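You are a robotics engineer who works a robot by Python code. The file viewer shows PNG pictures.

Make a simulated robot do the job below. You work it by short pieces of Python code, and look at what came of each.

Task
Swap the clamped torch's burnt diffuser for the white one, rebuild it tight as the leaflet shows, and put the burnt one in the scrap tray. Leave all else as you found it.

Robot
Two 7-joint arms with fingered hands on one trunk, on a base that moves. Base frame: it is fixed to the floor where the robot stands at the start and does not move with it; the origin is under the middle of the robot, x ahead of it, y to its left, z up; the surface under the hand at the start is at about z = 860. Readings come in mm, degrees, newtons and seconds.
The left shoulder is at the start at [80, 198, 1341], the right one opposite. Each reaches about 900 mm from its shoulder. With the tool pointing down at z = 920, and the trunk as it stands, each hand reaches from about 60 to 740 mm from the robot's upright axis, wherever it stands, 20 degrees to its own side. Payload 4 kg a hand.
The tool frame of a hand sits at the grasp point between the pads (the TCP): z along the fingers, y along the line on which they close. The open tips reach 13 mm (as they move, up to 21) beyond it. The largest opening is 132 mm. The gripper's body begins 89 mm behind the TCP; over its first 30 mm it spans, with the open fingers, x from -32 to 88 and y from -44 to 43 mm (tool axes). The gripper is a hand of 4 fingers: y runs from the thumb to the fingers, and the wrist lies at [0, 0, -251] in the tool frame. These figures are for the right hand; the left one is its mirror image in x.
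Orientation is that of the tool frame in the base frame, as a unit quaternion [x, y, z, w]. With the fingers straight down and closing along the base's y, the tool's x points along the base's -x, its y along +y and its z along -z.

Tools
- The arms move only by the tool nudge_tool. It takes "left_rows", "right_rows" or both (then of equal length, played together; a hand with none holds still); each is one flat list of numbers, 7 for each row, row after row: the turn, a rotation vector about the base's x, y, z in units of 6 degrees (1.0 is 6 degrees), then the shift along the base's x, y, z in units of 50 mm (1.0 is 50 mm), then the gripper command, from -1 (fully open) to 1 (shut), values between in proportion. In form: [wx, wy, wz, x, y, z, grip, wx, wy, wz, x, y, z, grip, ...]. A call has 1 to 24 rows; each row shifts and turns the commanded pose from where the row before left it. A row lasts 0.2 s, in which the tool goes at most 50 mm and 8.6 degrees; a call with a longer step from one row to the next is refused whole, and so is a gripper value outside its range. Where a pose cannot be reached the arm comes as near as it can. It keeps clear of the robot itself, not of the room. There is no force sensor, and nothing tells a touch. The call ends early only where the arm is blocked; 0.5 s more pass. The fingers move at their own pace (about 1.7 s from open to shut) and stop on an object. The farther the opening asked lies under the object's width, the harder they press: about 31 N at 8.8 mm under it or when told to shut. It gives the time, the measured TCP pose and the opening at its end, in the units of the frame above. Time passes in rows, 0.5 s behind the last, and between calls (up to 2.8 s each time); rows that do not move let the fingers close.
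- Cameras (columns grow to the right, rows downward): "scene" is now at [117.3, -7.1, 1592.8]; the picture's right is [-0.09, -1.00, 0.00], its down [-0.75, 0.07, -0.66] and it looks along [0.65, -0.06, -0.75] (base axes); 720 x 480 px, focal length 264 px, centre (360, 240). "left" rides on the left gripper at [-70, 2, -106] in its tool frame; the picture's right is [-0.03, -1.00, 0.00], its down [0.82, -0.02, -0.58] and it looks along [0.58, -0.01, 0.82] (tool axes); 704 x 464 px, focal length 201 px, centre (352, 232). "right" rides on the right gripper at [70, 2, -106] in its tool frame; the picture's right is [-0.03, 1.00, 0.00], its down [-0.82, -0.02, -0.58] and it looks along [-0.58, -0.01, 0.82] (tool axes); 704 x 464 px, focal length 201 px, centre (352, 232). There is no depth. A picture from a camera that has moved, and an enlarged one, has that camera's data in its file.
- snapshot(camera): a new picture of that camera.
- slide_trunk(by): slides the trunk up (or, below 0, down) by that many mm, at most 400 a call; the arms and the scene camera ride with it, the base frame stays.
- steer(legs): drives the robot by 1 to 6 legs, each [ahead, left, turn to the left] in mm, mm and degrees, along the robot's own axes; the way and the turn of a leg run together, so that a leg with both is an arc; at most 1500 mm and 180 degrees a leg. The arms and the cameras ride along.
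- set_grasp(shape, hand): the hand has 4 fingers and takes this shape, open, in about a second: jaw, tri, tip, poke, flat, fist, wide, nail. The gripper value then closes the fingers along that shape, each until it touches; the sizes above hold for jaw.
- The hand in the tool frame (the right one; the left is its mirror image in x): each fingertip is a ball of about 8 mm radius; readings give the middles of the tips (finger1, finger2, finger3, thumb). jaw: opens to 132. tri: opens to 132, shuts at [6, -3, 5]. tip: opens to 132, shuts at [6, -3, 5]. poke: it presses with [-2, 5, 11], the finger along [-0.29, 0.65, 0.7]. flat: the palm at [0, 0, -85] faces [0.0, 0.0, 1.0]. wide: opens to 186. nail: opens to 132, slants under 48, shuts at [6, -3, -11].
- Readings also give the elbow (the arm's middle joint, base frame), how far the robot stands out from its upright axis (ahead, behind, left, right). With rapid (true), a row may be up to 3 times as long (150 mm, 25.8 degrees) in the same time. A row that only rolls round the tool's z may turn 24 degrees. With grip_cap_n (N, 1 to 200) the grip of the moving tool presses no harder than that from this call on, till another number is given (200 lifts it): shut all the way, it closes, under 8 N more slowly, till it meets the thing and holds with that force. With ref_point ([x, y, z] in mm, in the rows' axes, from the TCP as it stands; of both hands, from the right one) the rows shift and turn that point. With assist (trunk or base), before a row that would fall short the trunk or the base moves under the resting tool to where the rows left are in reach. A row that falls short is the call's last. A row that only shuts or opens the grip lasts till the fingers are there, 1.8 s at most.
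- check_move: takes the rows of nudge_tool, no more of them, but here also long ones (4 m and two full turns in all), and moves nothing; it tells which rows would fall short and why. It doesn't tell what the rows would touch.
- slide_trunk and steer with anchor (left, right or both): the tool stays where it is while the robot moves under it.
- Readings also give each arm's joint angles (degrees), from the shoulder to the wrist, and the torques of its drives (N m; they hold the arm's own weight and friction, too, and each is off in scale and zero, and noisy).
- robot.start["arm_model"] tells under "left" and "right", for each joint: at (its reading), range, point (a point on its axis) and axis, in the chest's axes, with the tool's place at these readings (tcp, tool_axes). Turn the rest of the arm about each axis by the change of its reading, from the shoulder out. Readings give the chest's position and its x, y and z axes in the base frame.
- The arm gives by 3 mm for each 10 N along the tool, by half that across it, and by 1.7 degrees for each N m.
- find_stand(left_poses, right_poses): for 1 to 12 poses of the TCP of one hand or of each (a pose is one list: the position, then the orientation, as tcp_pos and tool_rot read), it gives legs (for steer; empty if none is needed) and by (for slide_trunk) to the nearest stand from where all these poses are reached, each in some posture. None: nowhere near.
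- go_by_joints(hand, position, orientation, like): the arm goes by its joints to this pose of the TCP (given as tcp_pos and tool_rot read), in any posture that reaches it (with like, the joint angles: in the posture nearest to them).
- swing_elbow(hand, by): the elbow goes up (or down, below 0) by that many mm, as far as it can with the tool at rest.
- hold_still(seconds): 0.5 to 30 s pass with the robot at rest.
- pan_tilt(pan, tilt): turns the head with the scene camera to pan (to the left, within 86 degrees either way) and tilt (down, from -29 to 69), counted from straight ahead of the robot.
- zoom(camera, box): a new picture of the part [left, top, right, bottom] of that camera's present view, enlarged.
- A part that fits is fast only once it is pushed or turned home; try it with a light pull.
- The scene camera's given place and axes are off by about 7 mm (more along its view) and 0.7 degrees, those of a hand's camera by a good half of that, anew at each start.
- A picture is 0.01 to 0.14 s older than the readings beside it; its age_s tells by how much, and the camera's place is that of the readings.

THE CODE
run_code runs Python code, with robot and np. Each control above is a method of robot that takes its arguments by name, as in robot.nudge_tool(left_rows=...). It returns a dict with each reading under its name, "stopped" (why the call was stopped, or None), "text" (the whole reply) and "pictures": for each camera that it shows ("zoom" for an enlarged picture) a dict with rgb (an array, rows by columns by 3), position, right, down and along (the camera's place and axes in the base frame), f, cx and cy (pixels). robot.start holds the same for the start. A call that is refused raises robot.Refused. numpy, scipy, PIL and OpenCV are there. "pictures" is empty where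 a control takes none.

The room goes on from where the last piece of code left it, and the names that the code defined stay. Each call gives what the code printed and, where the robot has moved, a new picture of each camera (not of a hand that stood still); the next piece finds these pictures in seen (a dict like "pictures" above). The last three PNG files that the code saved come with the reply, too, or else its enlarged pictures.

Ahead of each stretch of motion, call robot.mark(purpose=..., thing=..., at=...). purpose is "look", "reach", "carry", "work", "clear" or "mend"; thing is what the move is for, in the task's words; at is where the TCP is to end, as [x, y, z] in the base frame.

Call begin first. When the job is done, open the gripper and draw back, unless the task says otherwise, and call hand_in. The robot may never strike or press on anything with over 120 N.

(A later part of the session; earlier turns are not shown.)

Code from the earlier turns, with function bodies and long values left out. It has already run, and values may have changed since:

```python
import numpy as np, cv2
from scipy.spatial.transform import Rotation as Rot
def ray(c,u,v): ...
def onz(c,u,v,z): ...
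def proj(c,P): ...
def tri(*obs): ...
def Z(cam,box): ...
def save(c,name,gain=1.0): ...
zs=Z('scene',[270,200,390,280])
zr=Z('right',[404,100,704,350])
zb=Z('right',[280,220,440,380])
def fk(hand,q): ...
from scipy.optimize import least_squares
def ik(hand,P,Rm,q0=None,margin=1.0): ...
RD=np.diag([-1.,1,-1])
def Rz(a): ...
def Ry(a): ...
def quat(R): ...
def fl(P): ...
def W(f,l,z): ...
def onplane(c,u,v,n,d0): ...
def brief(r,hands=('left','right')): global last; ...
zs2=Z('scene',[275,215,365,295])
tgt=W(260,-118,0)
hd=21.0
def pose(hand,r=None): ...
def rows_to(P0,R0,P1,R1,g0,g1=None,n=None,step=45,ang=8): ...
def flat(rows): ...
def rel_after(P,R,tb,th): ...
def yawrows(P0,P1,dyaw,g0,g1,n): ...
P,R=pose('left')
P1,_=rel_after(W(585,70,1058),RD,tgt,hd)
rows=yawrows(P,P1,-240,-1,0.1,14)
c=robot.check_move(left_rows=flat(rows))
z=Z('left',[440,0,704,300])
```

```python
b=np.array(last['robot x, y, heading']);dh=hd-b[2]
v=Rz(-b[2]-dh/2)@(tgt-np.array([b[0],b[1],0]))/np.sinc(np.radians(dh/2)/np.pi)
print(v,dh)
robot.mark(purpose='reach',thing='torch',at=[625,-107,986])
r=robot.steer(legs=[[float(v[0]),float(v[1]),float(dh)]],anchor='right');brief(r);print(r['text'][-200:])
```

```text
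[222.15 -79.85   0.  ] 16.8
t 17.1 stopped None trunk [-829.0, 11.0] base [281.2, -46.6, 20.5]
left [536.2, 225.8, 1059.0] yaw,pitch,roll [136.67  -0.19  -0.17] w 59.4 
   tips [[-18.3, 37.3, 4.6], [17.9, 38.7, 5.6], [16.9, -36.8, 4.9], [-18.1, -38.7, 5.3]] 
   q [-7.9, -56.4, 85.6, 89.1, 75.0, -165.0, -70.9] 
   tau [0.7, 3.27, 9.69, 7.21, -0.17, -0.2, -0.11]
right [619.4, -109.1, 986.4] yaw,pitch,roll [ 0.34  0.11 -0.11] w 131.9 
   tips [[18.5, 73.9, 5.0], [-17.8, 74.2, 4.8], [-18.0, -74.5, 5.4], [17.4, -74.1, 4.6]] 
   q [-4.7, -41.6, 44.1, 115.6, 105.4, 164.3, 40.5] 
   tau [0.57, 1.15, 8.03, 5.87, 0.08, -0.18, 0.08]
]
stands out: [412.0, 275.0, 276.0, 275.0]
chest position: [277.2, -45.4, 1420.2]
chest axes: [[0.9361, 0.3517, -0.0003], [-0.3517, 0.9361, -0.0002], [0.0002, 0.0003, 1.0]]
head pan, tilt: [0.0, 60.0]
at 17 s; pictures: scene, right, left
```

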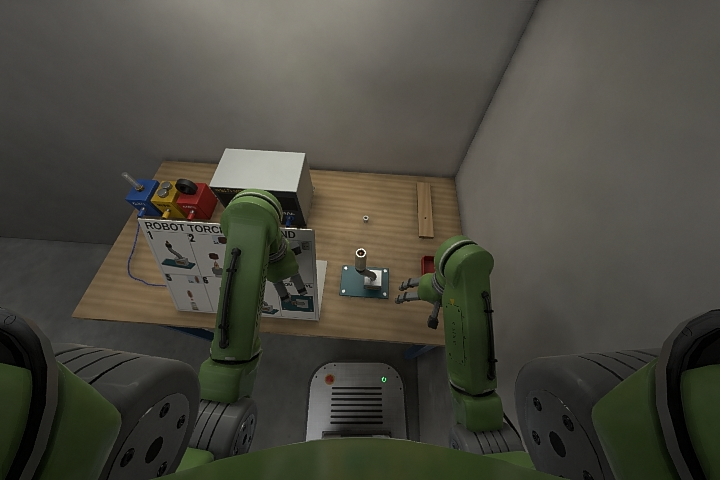

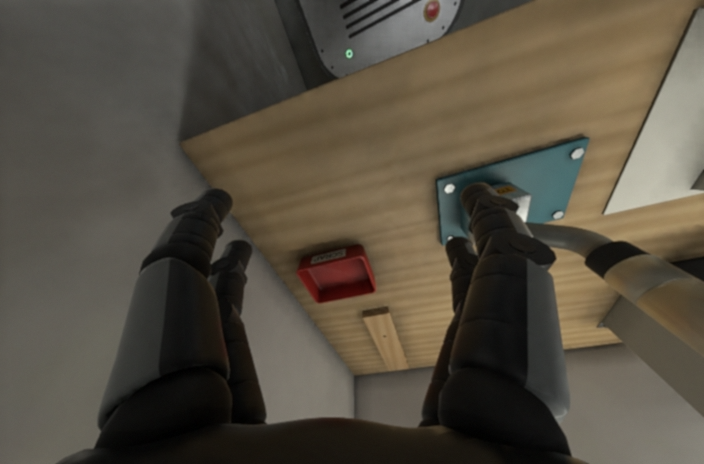

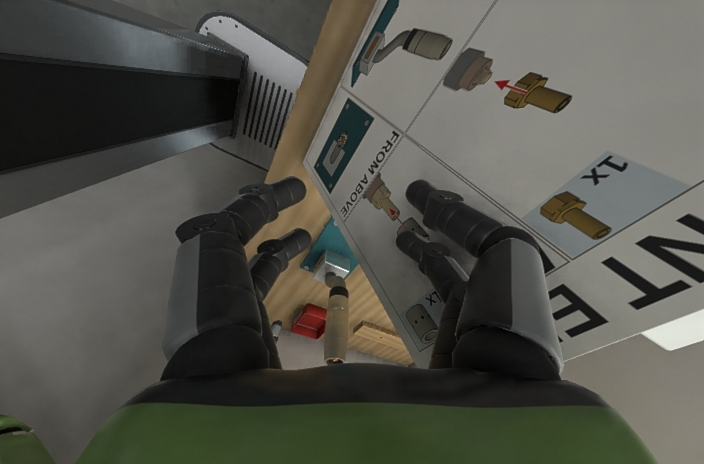

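```python
SC=seen['scene'];LC=seen['left'];RC=seen['right']
a1=Z('scene',[310,230,430,310]);save(a1,'a.png',1.5)
a2=Z('left',[265,250,415,375]);save(a2,'b.png',1.8)
a3=Z('right',[520,130,704,350]);save(a3,'c.png',1.8)
a4=Z('scene',[330,190,450,270])
```

```text
at 17 s; pictures: a.png, b.png, c.png
```

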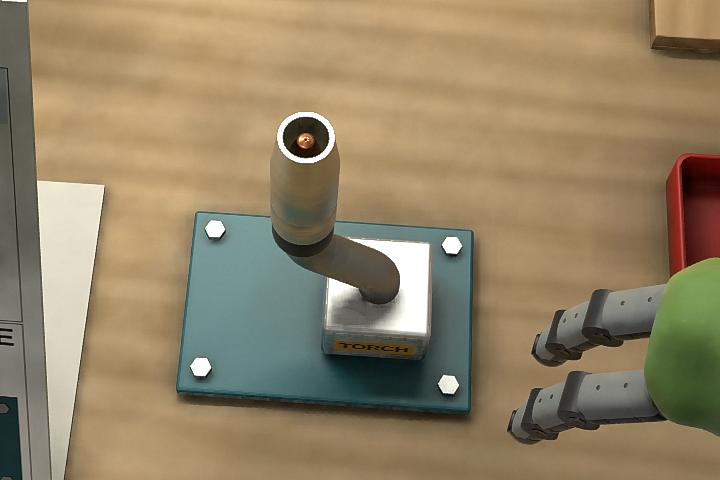

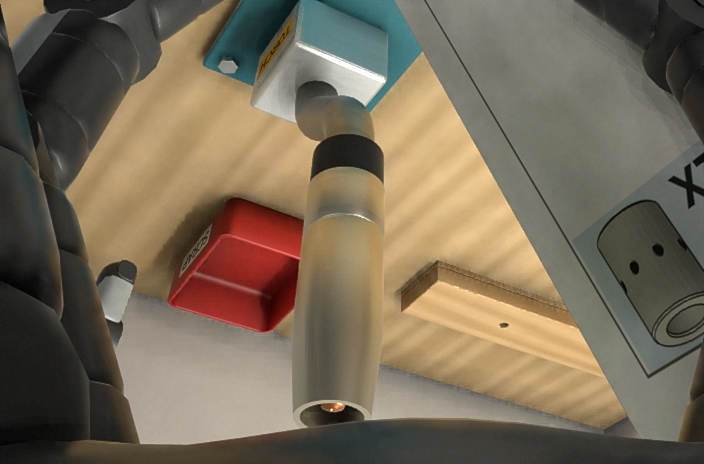

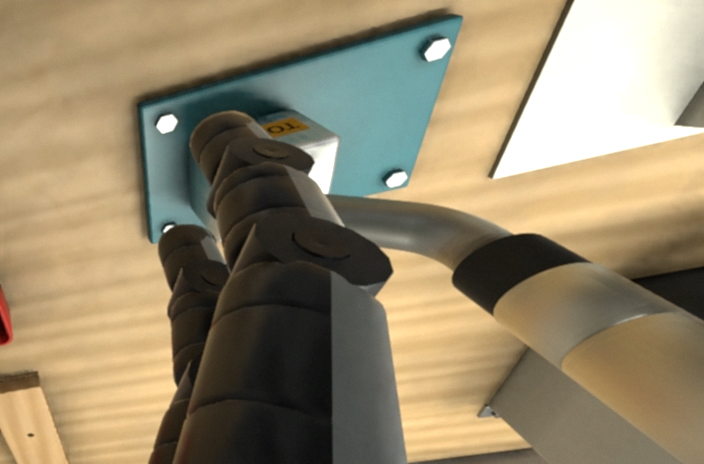

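```python
print('top',tri((a1,306,137),(a2,333,415)), tri((a1,306,137),(zs,213,114),(zs2,295,132)))
print('tiptop',tri((a1,306,140),(a2,334,408)))
print('collar top',tri((a2,347.5,181),(a3,543,290)))
print('band',tri((a2,345,227),(a3,617,345)))
for n,a,b in [('NL',(201,367),(436,49)),('FL',(215,229),(396,178)),('NR',(448,384),(166,123))]:
    print(n,tri((a1,*a),(a3,*b)))
print('NR left',tri((a2,228,66),(a3,166,123)))
def width(c,p0,p1,P):
    o,d0=ray(c,*p0);o,d1=ray(c,*p1)
    return 2*np.linalg.norm(P-o)*np.sin(np.arccos(d0@d1)/2)
for z_,p0,p1 in [(1065,(293,415),(374,415)),(1030,(295,320),(383,322)),(1000,(304,227),(385,228)),(980,(311,180),(384,182))]:
    print(z_,width(a2,p0,p1,np.array([660,92,z_])))
save(a4,'a.png',1.5)
```

```text
top (array([ 655.08,   93.56, 1067.58]), [2.13, 2.13]) (array([ 649.65,   92.88, 1083.49]), [0.94, 0.32, 1.01])
tiptop (array([ 655.  ,   93.57, 1065.57]), [1.87, 1.87])
collar top (array([657.37,  91.35, 985.48]), [3.43, 3.43])
band (array([ 658.31,   90.89, 1006.23]), [4.6, 4.6])
NL (array([610.58, 134.52, 865.7 ]), [0.29, 0.29])
FL (array([686.  , 156.78, 866.08]), [1.22, 1.22])
NR (array([651.86,  12.05, 854.8 ]), [1.37, 1.37])
NR left (array([644.59,   3.38, 871.27]), [1.47, 1.47])
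1065 24.484400517620674
1030 29.6708401571879
1000 30.180239694269137
980 28.835975826169943
at 17 s; pictures: a.png
```

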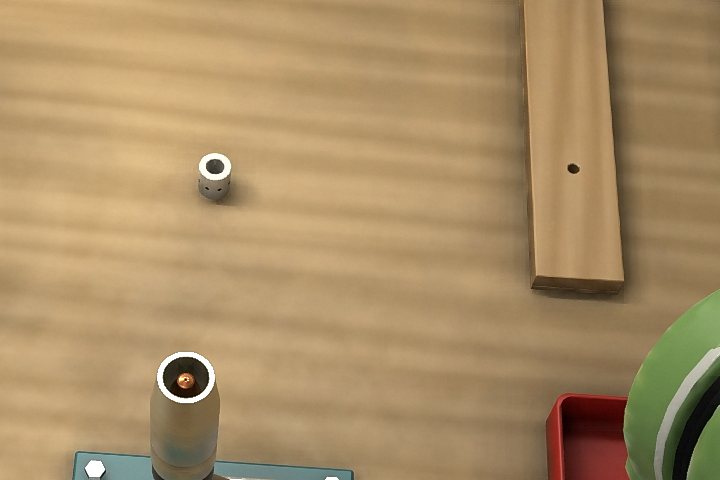

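```python
def yaw_of(R): return Rot.from_matrix(R@RD.T).as_euler('ZYX',degrees=True)[0]
P,R=pose('right')
P1=np.array([625,60,1035.])
rr=rows_to(P,R,P1,Rz(45)@RD,-1,-0.2,n=7)
lr=[[0]*6+[0.1+(0.66-0.1)*(i+1)/7] for i in range(7)]
print(robot.check_move(right_rows=flat(rr))['text'][:200])
robot.mark(purpose='reach',thing='nozzle of the torch',at=[657,92,1015])
r=robot.nudge_tool(right_rows=flat(rr),left_rows=flat(lr));brief(r)
```

```text
every row is in reach
right fingertips at the last pose, as now bent (base frame): [[560.0, 100.0, 1031.0], [585.0, 125.0, 1031.0], [690.0, 20.0, 1031.0], [664.0, -5.0, 1031.0]]
t 19.6 stopped None trunk [-829.0, 11.0] base [281.2, -46.6, 20.5]
left [535.4, 226.2, 1058.8] yaw,pitch,roll [136.67  -0.04  -0.11] w 22.0 
   tips [[-18.0, 19.4, 5.5], [17.4, 19.3, 4.9], [18.0, -19.6, 5.3], [-17.8, -19.3, 5.1]] 
   q [-7.9, -56.8, 85.8, 89.4, 75.0, -165.0, -70.9] 
   tau [0.91, 3.2, 9.82, 6.94, -0.11, -0.23, -0.09]
right [626.3, 59.2, 1035.8] yaw,pitch,roll [44.77  0.02  0.26] w 78.9 
   tips [[18.1, 46.5, 4.5], [-18.2, 46.8, 4.6], [-18.1, -47.2, 4.9], [18.0, -48.2, 5.4]] 
   q [-31.5, -33.5, 74.3, 77.5, 105.2, 164.7, 22.5] 
   tau [1.04, 5.61, 11.56, 6.37, 0.11, -0.18, 0.05]
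at 20 s; pictures: scene, right, left
```

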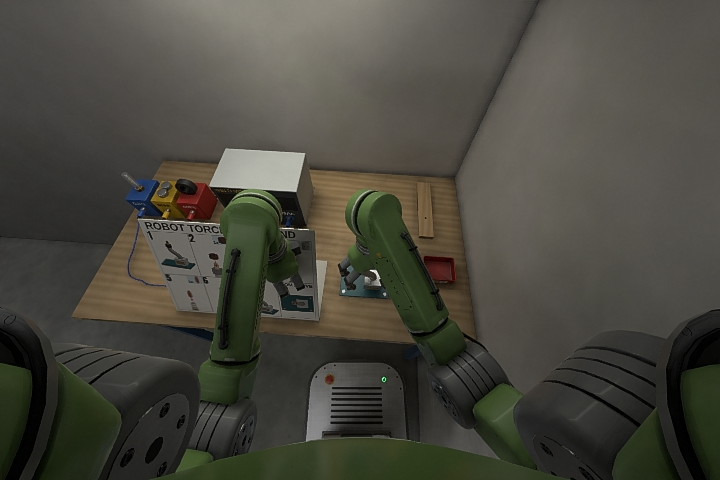

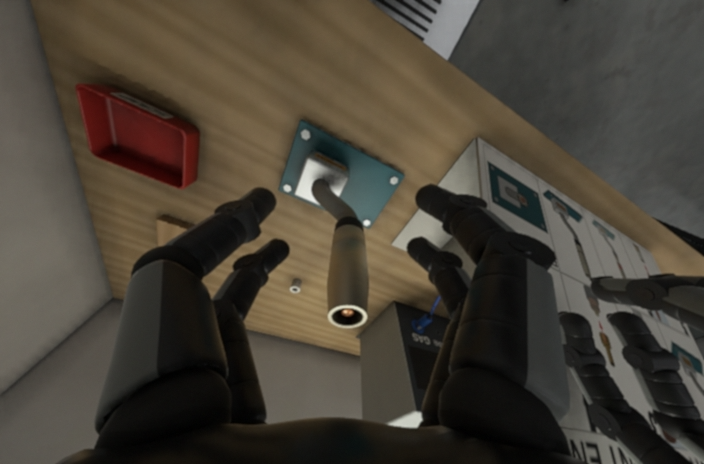

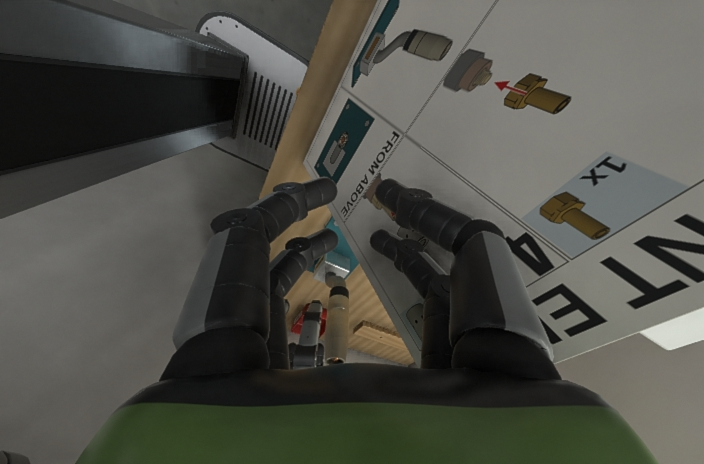

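```python
b1=Z('right',[265,110,435,230]);save(b1,'a.png',1.6)
b2=Z('right',[230,170,470,340]);save(b2,'b.png',1.8)
b3=Z('left',[265,250,415,375]);save(b3,'c.png',1.8)
b4=Z('right',[275,260,395,340])
print({a:b for a,b in b1.items() if a!='rgb'})
```

```text
{'position': array([ 575.4,   12.3, 1142.8]), 'right': array([-0.68,  0.73,  0.  ]), 'down': array([0.6 , 0.56, 0.58]), 'along': array([ 0.42,  0.4 , -0.82]), 'f': 778.3, 'cx': 359.7, 'cy': 471.7, 'age_s': 0.025}
at 20 s; pictures: a.png, b.png, c.png
```

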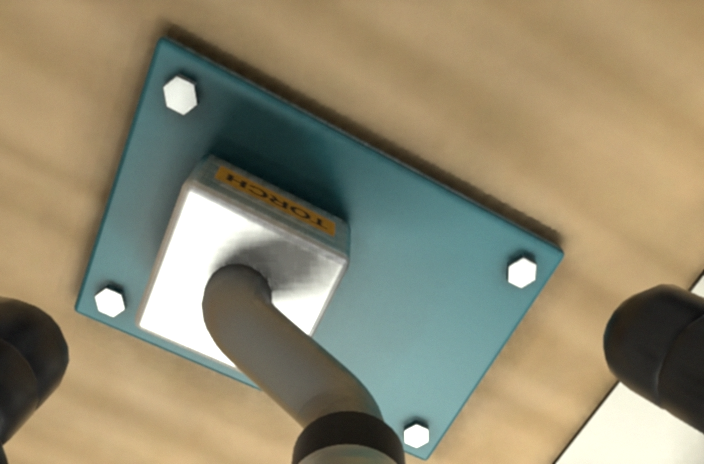

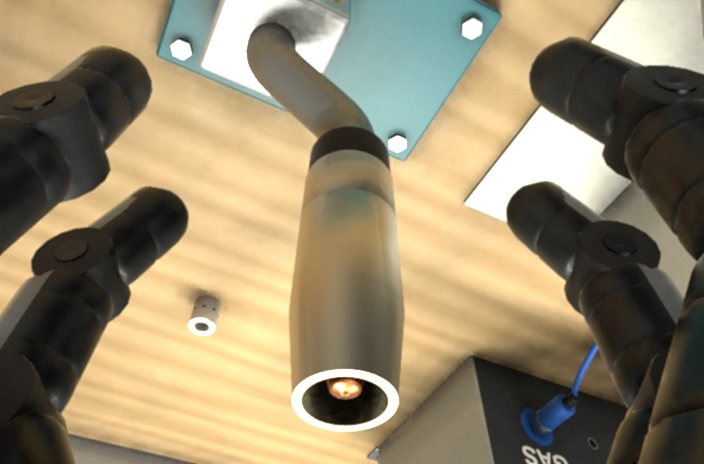

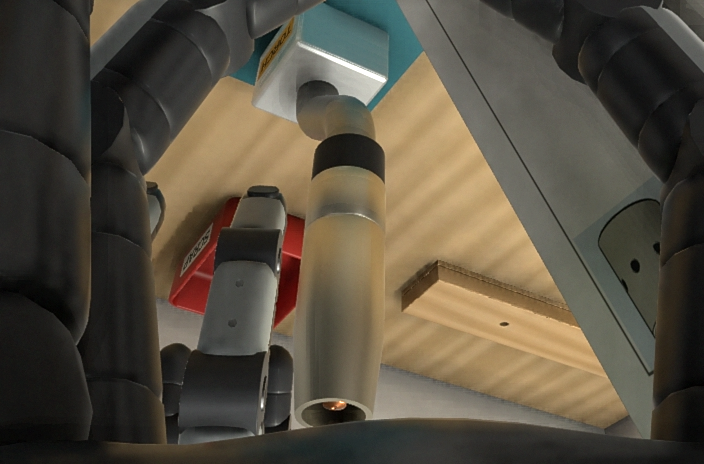

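```python
from scipy import ndimage as ndi
def gray(c): return c['rgb'].astype(float).mean(2)
def blob(c,u,v,rad=25,frac=0.75,fill=True):
    g=c['rgb'].astype(float).min(2);u0,v0=max(0,int(u-rad)),max(0,int(v-rad));s=g[v0:int(v+rad),u0:int(u+rad)]
    th=np.percentile(s,99)*frac+np.percentile(s,20)*(1-frac)
    m=s>th
    if fill:m=ndi.binary_fill_holes(m)
    lab,n=ndi.label(m);sz=ndi.sum(m,lab,range(1,n+1));k=np.argmax(sz)+1
    y,x=ndi.center_of_mass(lab==k)
    return (u0+x+0.5,v0+y+0.5)
def circfit(c,u,v,r,a0,a1,n=25,dr=10):
    g=ndi.gaussian_filter(gray(c),1.0);pts=[]
    for a in np.radians(np.linspace(a0,a1,n)):
        t=np.arange(r-dr,r+dr,0.25);x=u+t*np.cos(a);y=v+t*np.sin(a)
        p=ndi.map_coordinates(g,[y-0.5,x-0.5],order=1);k=np.argmax(np.abs(np.gradient(p)));pts.append((x[k],y[k]))
    pts=np.array(pts)
    s=least_squares(lambda q:np.hypot(pts[:,0]-q[0],pts[:,1]-q[1])-q[2],[u,v,r],loss='soft_l1')
    return s.x
for args in [(114,83,37,-130,40),(567,74,37,130,290),(156,217,31,-130,40),(539,211,31,130,290)]:
    print(circfit(b2,*args))
rr_=last
Pt,Rt=pose('right')
for t in last['right_fingertips']:
    X=Pt+Rt@np.array(t);print(t,proj(b2,X),8*b2['f']/((X-b2['position'])@b2['along']))
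```

```text
[107.78  89.67  43.03]
[571.07  79.26  40.7 ]
[154.19 220.19  33.5 ]
[538.97 214.45  32.26]
[18.1, 46.5, 4.5] [563.37  60.53] 36.691005939318366
[-18.2, 46.8, 4.6] [537.86 192.08] 31.211374432947835
[-18.1, -47.2, 4.9] [173.54 199.37] 30.832574362627636
[18.0, -48.2, 5.4] [133.63  70.71] 35.98597782227299
at 20 s; pictures: none, as the robot has not moved
```

```python
OBS=[]  # (camname, pic, feature, u, v, phase)
def add(cn,c,ft,u,v,ph,auto=0):
    if auto:
        u2,v2=blob(c,u,v,auto)
        if np.hypot(u2-u,v2-v)>4: print('check',cn,ft,(u,v),(u2,v2))
        else: u,v=u2,v2
    OBS.append((cn,{k:np.array(x) for k,x in c.items() if k!='rgb'},ft,u,v,ph))
for ft,p in dict(NL=(479,83),FL=(441,203),NR=(234,152)).items(): add('right',zr,ft,*p,0,18)
for ft,p in dict(NL=(436,49),FL=(396,178),NR=(166,123)).items(): add('right',a3,ft,*p,1,20)
for ft,p in dict(NR=(181,94),NL=(521,271),FL=(416,435),FR=(110,302)).items(): add('right',b1,ft,*p,1,22)
for ft,p in dict(NL=(196,441),FL=(162,336),NR=(419,371),FR=(375,271)).items(): add('scene',zs,ft,*p,0,14)
for ft,p in dict(NL=(276,424),FL=(243,321),NR=(485,355),FR=(444,258)).items(): add('scene',zs2,ft,*p,0,14)
for ft,p in dict(NL=(201,367),FL=(215,229),NR=(448,384),FR=(451,245)).items(): add('scene',a1,ft,*p,1,15)
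add('left',a2,'NR',228,66,1)
add('right',b2,'NZ',345,400,1,62);add('scene',zs,'NZ',213,114,0,30);add('scene',zs2,'NZ',295,132,0,30);add('scene',a1,'NZ',306,137,1,33);add('left',a2,'NZ',333.5,414,1)
add('right',b2,'DF',202,327,1,17);add('scene',zs,'DF',170,76,0);add('scene',zs2,'DF',249.5,68,0);add('scene',a4,'DF',215,166,1,20)
add('right',zb,'HO',426,333,0);add('left',a2,'HO',504,325,1);add('scene',a4,'HO',573,168,1);add('right',a3,'HO',31,434.5,1);add('right',zr,'HO',112.5,435.5,0)
add('left',a2,'BL',437,279,1);add('scene',a4,'BL',536,276,1);add('right',zb,'BL',438,264,0)
add('left',a2,'BR',402,311,1);add('scene',a4,'BR',623,281,1);add('right',zb,'BR',361,279,0)
CAL={}
def corr(c,x,ph=1,bo=None):
    A=np.array([c['right'],c['down'],c['along']],float).T
    U,_,Vt=np.linalg.svd(A);A=U@Vt
    p=np.array(c['position'],float)+A@x[:3];A=A@Rot.from_rotvec(x[3:6],degrees=True).as_matrix()
    if ph==0 and bo is not None:
        Rb=Rz(bo[2]);p=Rb@p+np.r_[bo[:2],0];A=Rb@A
    d=dict(c);d.update(position=p,right=A[:,0],down=A[:,1],along=A[:,2]);return d
def bundle(verbose=True):
    fts=sorted({o[2] for o in OBS});cn=['scene','right','left']
    X0=np.array([tri(*[(o[1],o[3],o[4]) for o in OBS if o[2]==f])[0] for f in fts])
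    keys=sorted({(o[0],tuple(np.round(o[1]['position'],1))) for o in OBS});K={k:i for i,k in enumerate(keys)}
    n0=21+3*len(fts)
    def res(x,show=False):
        out=[]
        for cname,c,f,u,v,ph in OBS:
            i=cn.index(cname);k=K[(cname,tuple(np.round(c['position'],1)))]
            cc=corr(c,x[6*i:6*i+6]+x[n0+6*k:n0+6*k+6],ph,x[18:21]);j=fts.index(f)
            e=proj(cc,x[21+3*j:24+3*j])-[u,v];out+=list(e/1.0)
            if show and np.linalg.norm(e)>2: print('  ',cname,f,e)
        out+=list(x[0:6]/[6,6,10,.6,.6,.6])+list(x[6:12]/[3.5,3.5,6,.4,.4,.4])+list(x[12:18]/[3.5,3.5,6,.4,.4,.4])+list(x[18:21]/[3,3,.3])
        out+=list((x[n0:].reshape(-1,6)/[.35,.35,.35,.08,.08,.08]).ravel())
        bz=[x[21+3*fts.index(f)+2] for f in ('NL','FL','NR','FR')];out+=list((np.array(bz)-np.mean(bz))/0.1)
        return np.array(out)
    s=least_squares(res,np.r_[np.zeros(21),X0.ravel(),np.zeros(6*len(keys))],loss='soft_l1',f_scale=2)
    sd=np.sqrt(np.diag(np.linalg.inv(s.jac.T@s.jac)));res(s.x,verbose)
    for i,c in enumerate(cn):
        CAL[c]=s.x[6*i:6*i+6]
        if verbose: print(c,CAL[c],sd[6*i:6*i+6])
    F={f:s.x[21+3*j:24+3*j] for j,f in enumerate(fts)}
    if verbose:
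        print('base',s.x[18:21],'cost',s.cost)
        for j,f in enumerate(fts): print(f,F[f],sd[21+3*j:24+3*j])
    return F
FT=bundle()
cb2=corr(b2,CAL['right'])
for t in last['right_fingertips']:
    X=Pt+Rt@np.array(t);print(t,proj(cb2,X),8*b2['f']/((X-cb2['position'])@cb2['along']))
```

```text
scene [-2.25 -5.7   2.01 -0.76  0.65 -0.21] [2.53 3.2  5.05 0.19 0.19 0.22]
right [ 3.41 -4.5   1.27 -0.16 -0.09 -0.18] [1.45 2.35 3.05 0.21 0.22 0.22]
left [-0.19  2.14 -3.48  0.06 -0.17 -0.01] [2.07 2.44 3.25 0.23 0.24 0.3 ]
base [0.25 0.18 0.04] cost 7.679268425431695
BL [876.36 -45.   878.94] [4.25 2.3  4.62]
BR [891.09 -91.95 879.07] [4.49 2.53 4.74]
DF [876.75 149.76 886.78] [4.65 2.43 5.  ]
FL [678.67 146.18 875.12] [2.42 1.78 3.93]
FR [714.62  24.88 875.12] [2.61 1.64 3.93]
HO [955.82 -46.87 879.79] [5.12 2.59 4.83]
NL [605.57 124.44 875.12] [1.96 1.53 3.93]
NR [641.46   3.13 875.12] [2.12 1.41 3.93]
NZ [ 655.78   88.99 1068.42] [2.01 1.61 3.35]
[18.1, 46.5, 4.5] [551.1   79.18] 37.12149285369383
[-18.2, 46.8, 4.6] [526.87 208.99] 31.504270757278995
[-18.1, -47.2, 4.9] [159.49 214.95] 31.08534774992977
[18.0, -48.2, 5.4] [116.94  87.86] 36.354636210526216
at 20 s; pictures: none, as the robot has not moved
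```

```python
c1=Z('left',[280,165,430,265]);save(c1,'a.png',2.5)
Pl,Rl=pose('left');cc=corr(c1,CAL['left'])
for t in last['left_fingertips']:
    X=Pl+Rl@np.array(t);print(t,proj(cc,X),8*c1['f']/((X-cc['position'])@cc['along']))
```

```text
[-18.0, 19.4, 5.5] [211.45 109.28] 59.85466779313453
[17.4, 19.3, 4.9] [224.44 326.21] 51.64756838670706
[18.0, -19.6, 5.3] [474.4  332.53] 51.25838594497393
[-17.8, -19.3, 5.1] [500.61 118.08] 59.75340812871414
at 20 s; pictures: a.png
```

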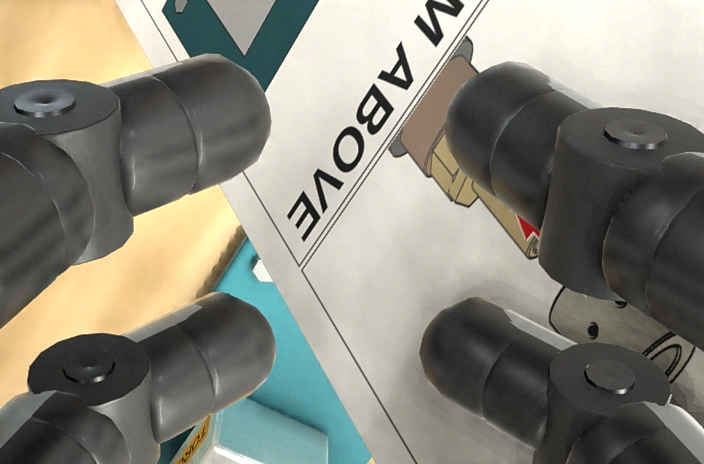

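```python
def edgepts(c,u,v,r,a0,a1,n=25,dr=10):
    g=ndi.gaussian_filter(gray(c),1.0);pts=[]
    for a in np.radians(np.linspace(a0,a1,n)):
        t=np.arange(r-dr,r+dr,0.25);x=u+t*np.cos(a);y=v+t*np.sin(a)
        p=ndi.map_coordinates(g,[y-0.5,x-0.5],order=1);k=np.argmax(np.gradient(p));pts.append((x[k],y[k]))
    return np.array(pts)
def sphfit(c,pts,dist,rad=None):
    D=np.array([ray(c,*p)[1] for p in pts])
    def f(q):
        d=ray(c,q[0],q[1])[1];return (np.arccos(D@d)-np.arcsin((rad or q[2])/dist))*c['f']
    s=least_squares(f,[*pts.mean(0),8],loss='soft_l1');return s.x,np.std(s.fun)
TIPOBS=[]
for c,cn,(P_,R_),tips,A in [(b2,'right',(Pt,Rt),last['right_fingertips'],[(571,79,40,130,280),(539,214,32,130,280),(154,220,33,-100,40),(108,89,43,-100,40)]),(c1,'left',(Pl,Rl),last['left_fingertips'],[(211,116,60,-80,60),(222,346,53,-80,60),(472,350,52,120,260),(506,122,59,120,260)])]:
    for t,a in zip(tips,A):
        X=P_+R_@np.array(t);pts=edgepts(c,*a,dr=7);d=np.linalg.norm(X-corr(c,CAL[cn])['position'])
        print(cn,t,sphfit(c,pts,d),sphfit(c,pts,d,8)[0][:2],proj(corr(c,CAL[cn]),X))
        TIPOBS.append((cn,c,X,sphfit(c,pts,d,8)[0][:2]))
```

```text
right [18.1, 46.5, 4.5] (array([569.96,  77.6 ,   8.14]), np.float64(0.35424099940268805)) [569.15  77.34] [551.1   79.18]
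right [-18.2, 46.8, 4.6] (array([539.86, 214.66,   8.12]), np.float64(0.4341074759673682)) [539.27 214.43] [526.87 208.99]
right [-18.1, -47.2, 4.9] (array([154.51, 219.62,   8.2 ]), np.float64(0.34814201604419115)) [155.43 219.2 ] [159.49 214.95]
right [18.0, -48.2, 5.4] (array([110.15,  86.23,   8.43]), np.float64(0.37318875132691604)) [112.52  85.3 ] [116.94  87.86]
left [-18.0, 19.4, 5.5] (array([212.97, 120.51,   7.73]), np.float64(1.672554452326501)) [210.52 121.07] [211.45 109.28]
left [17.4, 19.3, 4.9] (array([223.29, 347.75,   7.97]), np.float64(0.527962039490402)) [223.1  347.77] [224.44 326.21]
left [18.0, -19.6, 5.3] (array([471.64, 352.54,   7.94]), np.float64(0.45603565980151634)) [472.11 352.63] [474.4  332.53]
left [-17.8, -19.3, 5.1] (array([506.45, 127.7 ,   8.03]), np.float64(0.9578806505211005)) [506.21 127.66] [500.61 118.08]
at 20 s; pictures: none, as the robot has not moved
```

```python
r=robot.snapshot(camera='right');print(r.keys())
if 'right_fingertips' not in r: r=robot.hold_still(seconds=0.5)
brief(r)
```

```text
dict_keys(['stopped', 'text', 'taken', 'pictures'])
t 20.1 stopped None trunk [-829.0, 11.0] base [281.2, -46.6, 20.5]
left [535.4, 226.1, 1058.7] yaw,pitch,roll [136.67  -0.19  -0.17] w 22.0 
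   tips [[-18.0, 19.4, 5.5], [17.4, 19.3, 4.9], [18.0, -19.6, 5.3], [-17.8, -19.3, 5.1]] 
   q [-7.9, -56.8, 85.8, 89.4, 75.0, -165.0, -70.9] 
   tau [0.87, 2.84, 9.82, 6.99, -0.18, -0.18, -0.07]
right [626.4, 59.1, 1035.8] yaw,pitch,roll [44.77 -0.09  0.21] w 78.9 
   tips [[18.1, 46.5, 4.5], [-18.2, 46.8, 4.6], [-18.1, -47.2, 4.9], [18.0, -48.2, 5.4]] 
   q [-31.5, -33.5, 74.3, 77.5, 105.2, 164.7, 22.5] 
   tau [0.65, 6.01, 11.52, 5.95, 0.1, -0.2, 0.08]
at 20 s; pictures: scene
```

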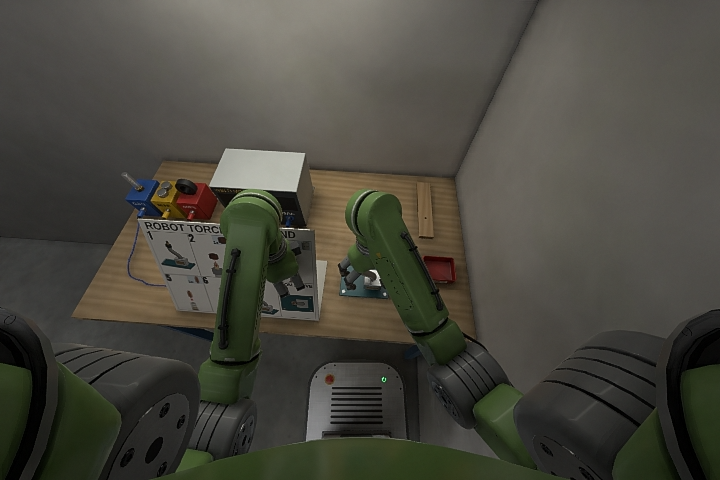

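```python
def bundle(verbose=True):
    fts=sorted({o[2] for o in OBS});cn=['scene','right','left']
    X0=np.array([tri(*[(o[1],o[3],o[4]) for o in OBS if o[2]==f])[0] for f in fts])
    keys=sorted({(o[0],tuple(np.round(o[1]['position'],1))) for o in OBS});K={k:i for i,k in enumerate(keys)}
    n0=21+3*len(fts)
    def res(x,show=False):
        out=[]
        for cname,c,f,u,v,ph in OBS:
            i=cn.index(cname);k=K[(cname,tuple(np.round(c['position'],1)))]
            cc=corr(c,x[6*i:6*i+6]+x[n0+6*k:n0+6*k+6],ph,x[18:21]);j=fts.index(f)
            e=proj(cc,x[21+3*j:24+3*j])-[u,v];out+=list(e/1.0)
            if show and np.linalg.norm(e)>2: print('  ',cname,f,e)
        for cname,c,X,uv in TIPOBS:
            i=cn.index(cname);cc=corr(c,x[6*i:6*i+6]);e=(proj(cc,X)-uv)*((X-cc['position'])@cc['along'])/c['f']
            out+=list(e/0.5)
            if show: print('  tip',cname,e)
        out+=list(x[0:6]/[6,6,10,.6,.6,.6])+list(x[6:12]/[3.5,3.5,6,.4,.4,.4])+list(x[12:18]/[3.5,3.5,6,.4,.4,.4])+list(x[18:21]/[3,3,.3])
        out+=list((x[n0:].reshape(-1,6)/[.35,.35,.35,.08,.08,.08]).ravel())
        bz=[x[21+3*fts.index(f)+2] for f in ('NL','FL','NR','FR')];out+=list((np.array(bz)-np.mean(bz))/0.1)
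        return np.array(out)
    s=least_squares(res,np.r_[np.zeros(21),X0.ravel(),np.zeros(6*len(keys))],loss='soft_l1',f_scale=2)
    sd=np.sqrt(np.diag(np.linalg.inv(s.jac.T@s.jac)));res(s.x,verbose)
    for i,c in enumerate(cn):
        CAL[c]=s.x[6*i:6*i+6]
        if verbose: print(c,CAL[c],sd[6*i:6*i+6])
    F={f:s.x[21+3*j:24+3*j] for j,f in enumerate(fts)}
    if verbose:
        print('base',s.x[18:21],'cost',s.cost)
        for j,f in enumerate(fts): print(f,F[f],sd[21+3*j:24+3*j])
    return F
FT=bundle()
# nozzle axis at lower heights from silhouettes
ca2=corr(a2,CAL['left']);cb2=corr(b2,CAL['right']);ca3=corr(a3,CAL['right'])
print('collar top',tri((ca2,347.5,181),(ca3,543,290),(cb2,349.5,170)))
```

```text
tip right [-0.33  0.22]
  tip right [ 0.06 -0.03]
  tip right [0.2  0.02]
  tip right [-0.17  0.19]
  tip left [-0.28  0.14]
  tip left [-0.41 -0.77]
  tip left [ 0.59 -0.34]
  tip left [-0.17  0.69]
scene [-1.71 -5.08  3.59 -0.8   0.63 -0.41] [2.37 2.49 2.95 0.18 0.17 0.17]
right [ 2.09 -4.57  7.    0.11 -0.09 -0.35] [0.52 0.47 0.6  0.18 0.19 0.14]
left [-0.63  0.14 -0.24  0.28  0.08 -0.32] [0.57 0.57 1.05 0.18 0.2  0.25]
base [0.32 0.01 0.07] cost 15.280570966729304
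BL [882.23 -44.99 870.25] [2.28 1.1  2.15]
BR [897.47 -92.38 870.22] [2.51 1.28 2.29]
DF [881.91 151.55 877.84] [2.76 1.37 2.63]
FL [681.2  146.79 867.92] [1.02 0.87 1.35]
FR [717.89  24.94 867.93] [1.09 0.69 1.35]
HO [962.93 -46.62 870.58] [2.89 1.25 2.34]
NL [607.72 124.84 867.93] [0.78 0.75 1.34]
NR [644.32   2.79 867.92] [0.76 0.56 1.34]
NZ [ 657.81   89.39 1063.37] [0.62 0.58 0.62]
collar top (array([656.74,  88.72, 979.44]), [0.84, 1.18, 1.58])
at 20 s; pictures: none, as the robot has not moved
```

```python
AX=np.array([657.4,89.2,0])
P,R=pose('right')
P1=AX+[0,0,1002]
rr=rows_to(P,R,P1,Rz(45)@RD,-0.2,0.35,n=4)
print(robot.check_move(right_rows=flat(rr+[[0,0,0,0,0,0.9,0.35]]*2))['text'][:300])
robot.mark(purpose='reach',thing='nozzle of the torch',at=[float(x) for x in P1])
r=robot.nudge_tool(right_rows=flat(rr));brief(r,['right'])
d1=Z('left',[265,250,415,375]);save(d1,'a.png',1.8)
d2=Z('right',[250,160,450,310]);save(d2,'b.png',2.2)
```

```text
every row is in reach
right fingertips at the last pose, as now bent (base frame): [[610.0, 110.0, 1087.0], [635.0, 136.0, 1087.0], [702.0, 70.0, 1087.0], [677.0, 43.0, 1087.0]]
t 21.5 stopped None trunk [-837.0, 3.0] base [281.2, -46.6, 20.5]
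right [656.3, 90.3, 1002.3] yaw,pitch,roll [45.18  0.15 -0.06] w 42.0 
   tips [[18.7, 28.9, 5.2], [-18.5, 27.7, 5.5], [-18.4, -27.6, 6.1], [18.2, -28.9, 5.1]] 
   q [-30.9, -22.3, 65.4, 69.3, 120.1, 147.5, 36.6] 
   tau [0.55, 7.55, 11.44, 6.52, 0.2, -0.29, 0.15]
at 22 s; pictures: scene, right, a.png, b.png
```

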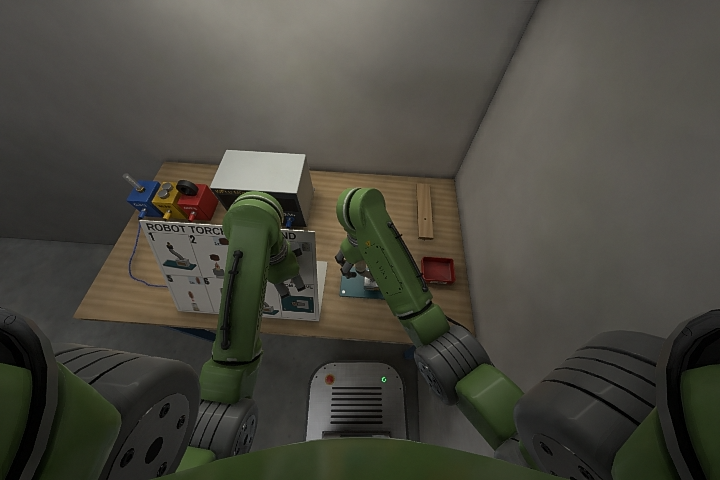

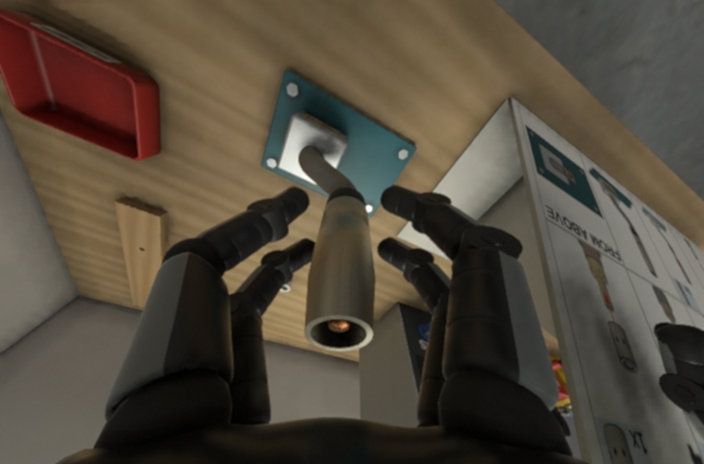

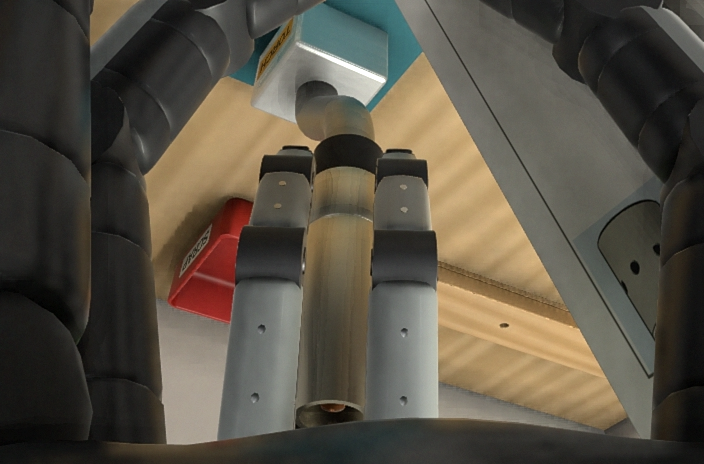

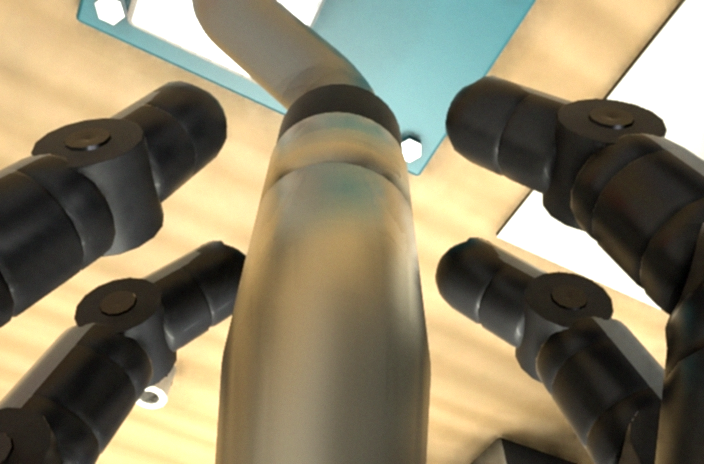

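```python
robot.mark(purpose='reach',thing='nozzle of the torch',at=[657.4,89.2,1002])
r=robot.nudge_tool(right_rows=flat([[0,0,0,1.1/50,-1.1/50,0,0.55],[0,0,0,0,0,0,1]]));brief(r,['right'])
d3=Z('left',[305,255,375,325]);save(d3,'a.png',1.8)
d4=Z('right',[250,160,450,310]);save(d4,'b.png',2.2)
```

```text
t 24.2 stopped None trunk [-837.0, 3.0] base [281.2, -46.5, 20.5]
right [656.4, 90.1, 1003.1] yaw,pitch,roll [45.18 -0.11 -0.04] w 2.7 
   tips [[17.8, 9.5, 3.3], [-18.3, 3.8, 1.6], [-17.3, -3.4, 1.5], [19.2, -0.1, 1.3]] 
   q [-30.6, -22.6, 65.6, 69.7, 120.1, 147.5, 36.2] 
   tau [1.01, 7.98, 11.81, 6.31, -0.02, 0.03, 0.11]
at 24 s; pictures: scene, right, a.png, b.png
```

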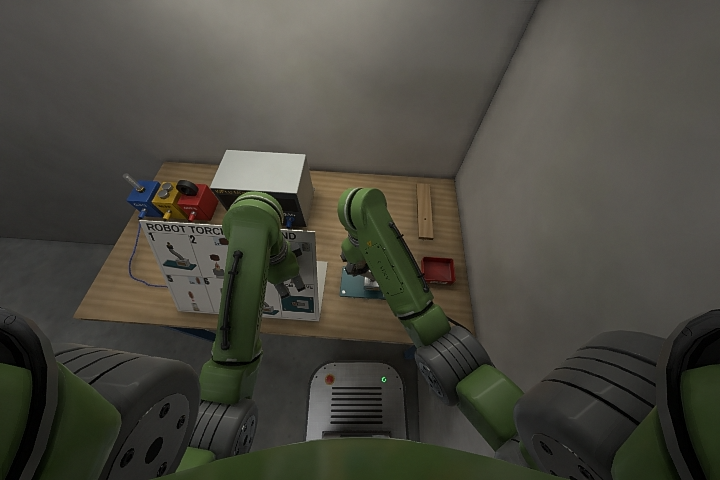

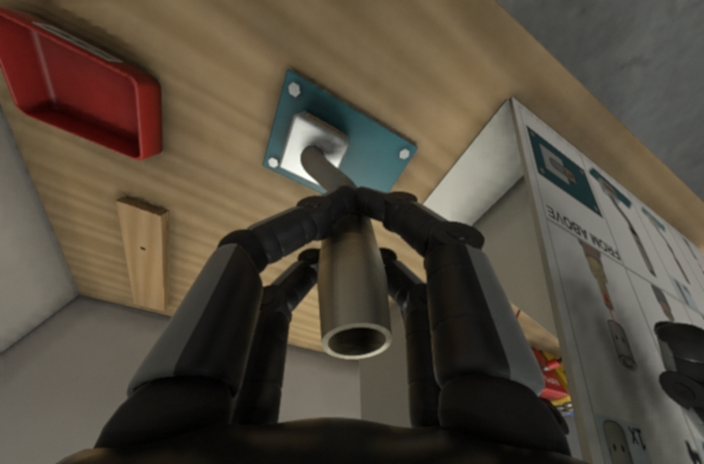

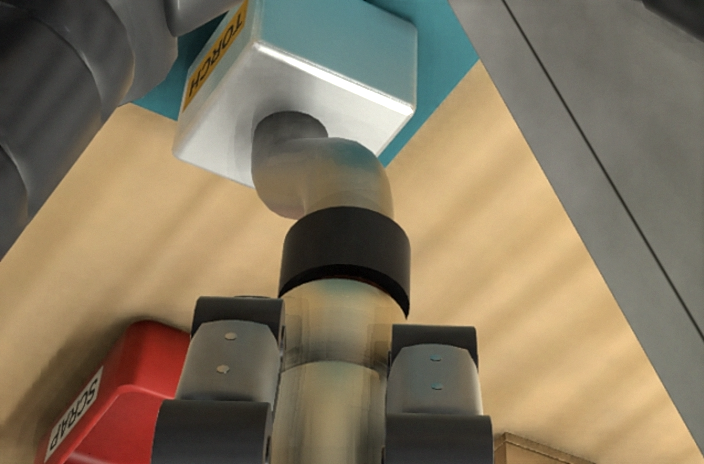

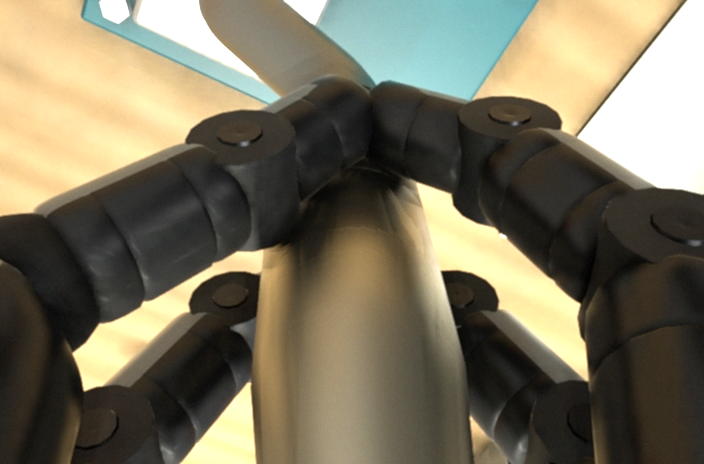

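```python
e1=Z('left',[285,270,395,375]);save(e1,'a.png',1.8)
e2=Z('right',[285,285,425,378]);save(e2,'b.png',2.2)
e3=Z('scene',[325,235,385,290]);save(e3,'c.png',2.2)
```

```text
at 24 s; pictures: a.png, b.png, c.png
```

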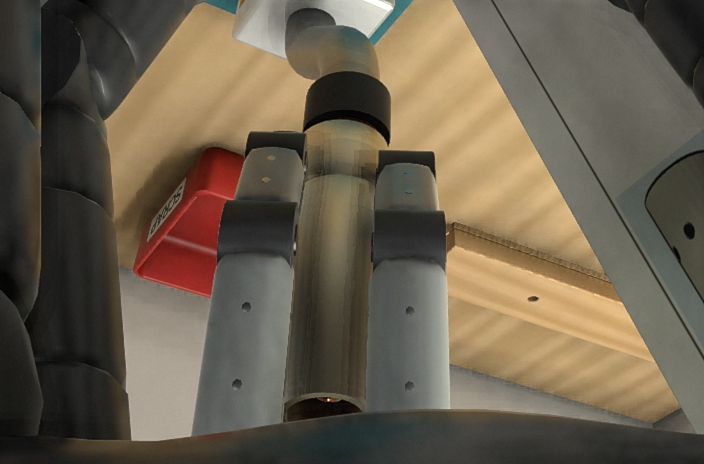

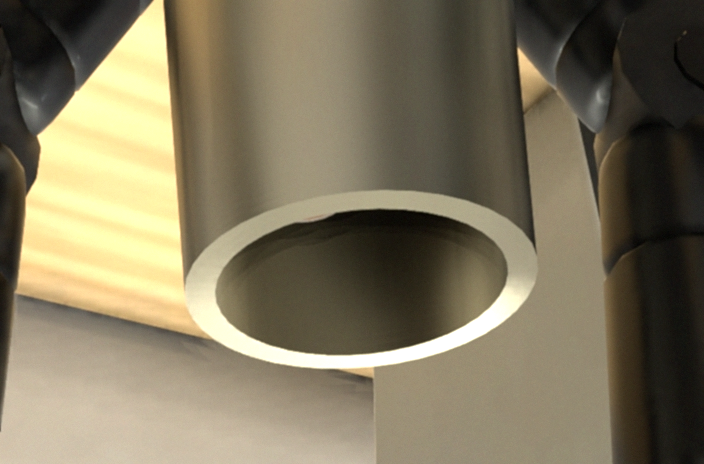

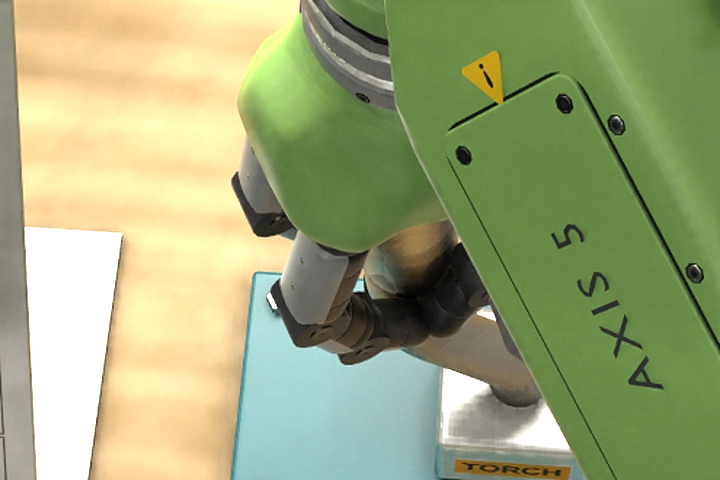

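```python
def C(c,cn): return corr(c,CAL[cn])
def circ3(center,n,rad,k=72):
    n=np.array(n,float);n/=np.linalg.norm(n);a=np.cross(n,[1,0,0]);a/=np.linalg.norm(a);b=np.cross(n,a)
    t=np.linspace(0,2*np.pi,k,endpoint=False)
    return np.array(center)+rad*(np.outer(np.cos(t),a)+np.outer(np.sin(t),b))
def fitcirc(c,pts,x0,rad=None,n=None,z=None):
    O=np.array(c['position']);D=np.array([ray(c,*p)[1] for p in pts])
    def unpack(q):
        cen=q[:3].copy();nn=np.array([q[3],q[4],1.]) if n is None else np.array(n,float)
        if z is not None: cen[2]=z
        return cen,nn/np.linalg.norm(nn),(rad or q[5])
    def f(q):
        cen,nn,rr=unpack(q);X=O+D*(((cen-O)@nn)/(D@nn))[:,None]
        return np.r_[np.linalg.norm(X-cen,axis=1)-rr,1e-4*(q-q0)]
    q0=np.r_[x0,0,0,rad or 10]
    s=least_squares(f,q0,loss='soft_l1',f_scale=0.2);return (*unpack(s.x),np.std(s.fun))
def elledge(c,u,v,a,b,rot=0,a0=0,a1=360,n=60,dr=8,sign=0):
    g=ndi.gaussian_filter(gray(c),1.0);pts=[];cr,sr=np.cos(np.radians(rot)),np.sin(np.radians(rot));M=np.array([[cr,-sr],[sr,cr]])
    for t in np.radians(np.linspace(a0,a1,n,endpoint=False)):
        p=M@[a*np.cos(t),b*np.sin(t)]+[u,v];nn=M@[b*np.cos(t),a*np.sin(t)];nn/=np.linalg.norm(nn)
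        s=np.arange(-dr,dr,0.25);x=p[0]+s*nn[0];y=p[1]+s*nn[1]
        d=np.gradient(ndi.map_coordinates(g,[y-0.5,x-0.5],order=1));k=np.argmax(np.abs(d) if sign==0 else sign*d);pts.append((x[k],y[k]))
    return np.array(pts)
p0=elledge(b2,345.5,400,54,31,0,dr=4,sign=-1);print('before outer',fitcirc(C(b2,'right'),p0,FT['NZ'],n=[0,0,1],z=1063.4))
p0=elledge(b2,345.5,400,43,24,0,dr=4,sign=1);print('before inner',fitcirc(C(b2,'right'),p0,FT['NZ'],n=[0,0,1],z=1063.4))
po=elledge(e2,361,279,177,88,-6,sign=-1);pi_=elledge(e2,361,281,146,72,-6,sign=1)
print(fitcirc(C(e2,'right'),po,FT['NZ'],rad=12.0));print(fitcirc(C(e2,'right'),pi_,FT['NZ'],rad=9.8))
print('top tri',tri((C(e2,'right'),361,277),(C(e1,'left'),324,407)))
```

```text
before outer (array([ 659.11,   90.43, 1063.4 ]), array([0., 0., 1.]), np.float64(12.063665848169169), np.float64(0.0650720764501775))
before inner (array([ 659.16,   90.42, 1063.4 ]), array([0., 0., 1.]), np.float64(9.648241602064257), np.float64(0.11029157422871741))
(array([ 661.12,   99.62, 1060.32]), array([-0.66, -0.75,  0.  ]), 12.0, np.float64(2.442218359127641))
(array([ 660.72,   99.28, 1061.25]), array([-0.66, -0.75,  0.  ]), 9.8, np.float64(2.0411363508809526))
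top tri (array([ 653.83,   92.55, 1066.25]), [0.31, 0.31])
at 24 s; pictures: none, as the robot has not moved
```

```python
robot.mark(purpose='work',thing='nozzle of the torch',at=[657.4,89.2,1090])
r=robot.nudge_tool(right_rows=flat([[0,0,0,0,0,d/50,1] for d in (3,5,8,9)]));brief(r,['right'])
e4=Z('left',[285,270,395,375]);save(e4,'a.png',1.8)
e5=Z('right',[250,130,450,375]);save(e5,'b.png',2.2)
```

```text
t 25.5 stopped None trunk [-837.0, 3.0] base [281.2, -46.6, 20.5]
right [657.3, 87.9, 1028.6] yaw,pitch,roll [45.18  0.04 -0.11] w 1.6 
   tips [[18.1, 8.1, 2.7], [-18.3, 3.8, 1.6], [-18.2, -3.8, 2.6], [20.7, 3.9, -0.8]] 
   q [-30.6, -24.3, 72.5, 66.5, 115.6, 152.9, 31.7] 
   tau [0.81, 8.84, 12.72, 6.6, 0.18, -0.23, 0.09]
at 26 s; pictures: scene, right, a.png, b.png
```

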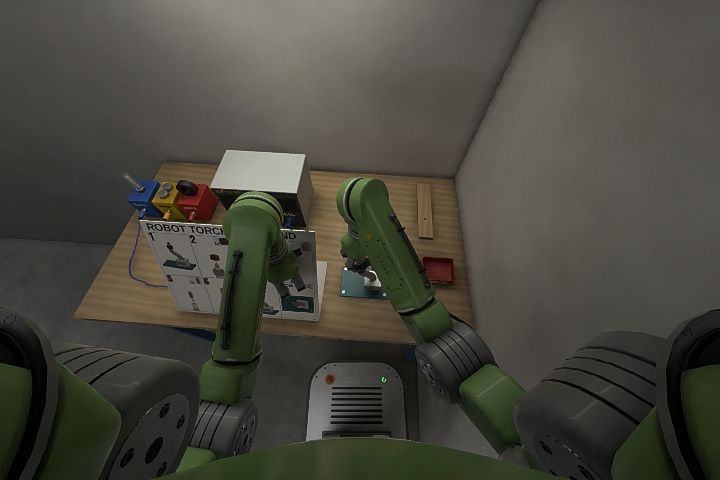

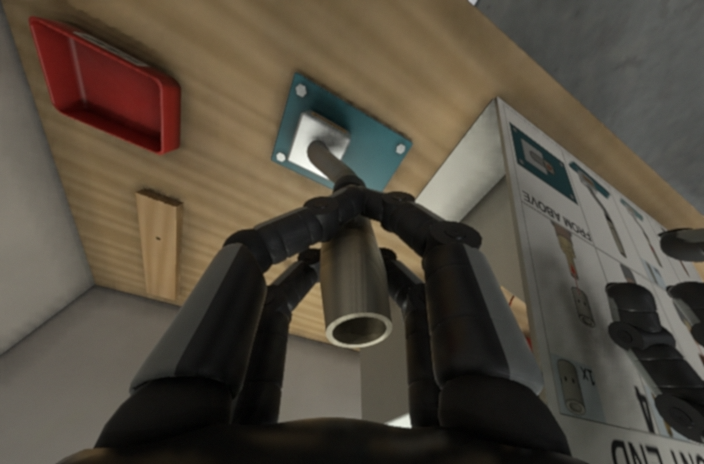

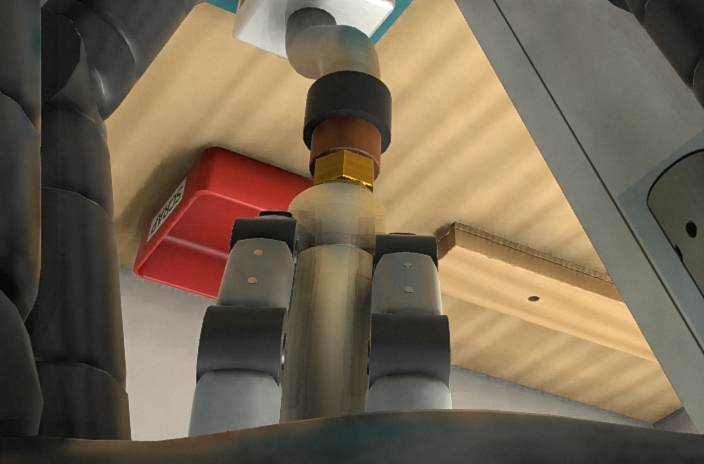

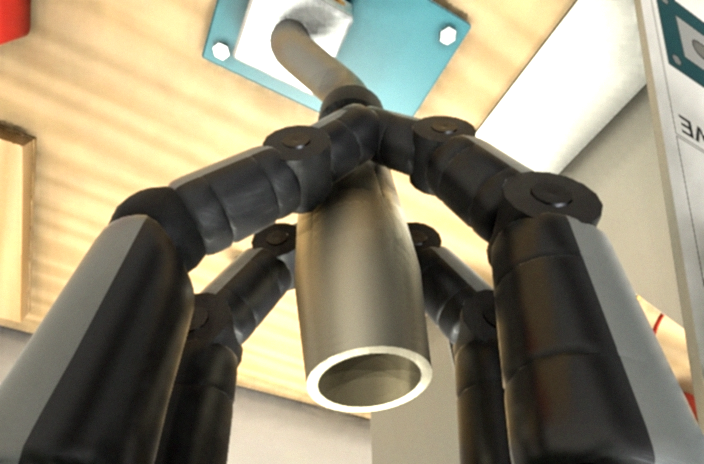

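```python
rows=[[0,0,0,0,0,d/50,1] for d in (10,14,15,15,10)]
print(robot.check_move(right_rows=flat(rows))['text'][:200])
r=robot.nudge_tool(right_rows=flat(rows));brief(r,['right'])
e6=Z('left',[285,270,395,375]);save(e6,'a.png',1.8)
e7=Z('right',[250,130,450,375]);save(e7,'b.png',2.2)
```

```text
every row is in reach
right fingertips at the last pose, as now bent (base frame): [[639.0, 82.0, 1088.0], [667.0, 104.0, 1090.0], [672.0, 100.0, 1088.0], [639.0, 77.0, 1092.0]]
t 27.5 stopped None trunk [-837.0, 3.0] base [281.2, -46.6, 20.5]
right [655.9, 88.0, 1090.8] yaw,pitch,roll [45.18  0.15 -0.06] w 1.6 
   tips [[18.1, 8.1, 2.7], [-18.3, 3.8, 1.6], [-18.2, -3.8, 2.6], [20.7, 3.9, -0.8]] 
   q [-30.7, -28.6, 90.6, 55.2, 108.7, 160.7, 24.8] 
   tau [0.47, 8.86, 13.42, 6.83, 0.18, -0.28, 0.12]
at 28 s; pictures: scene, right, a.png, b.png
```

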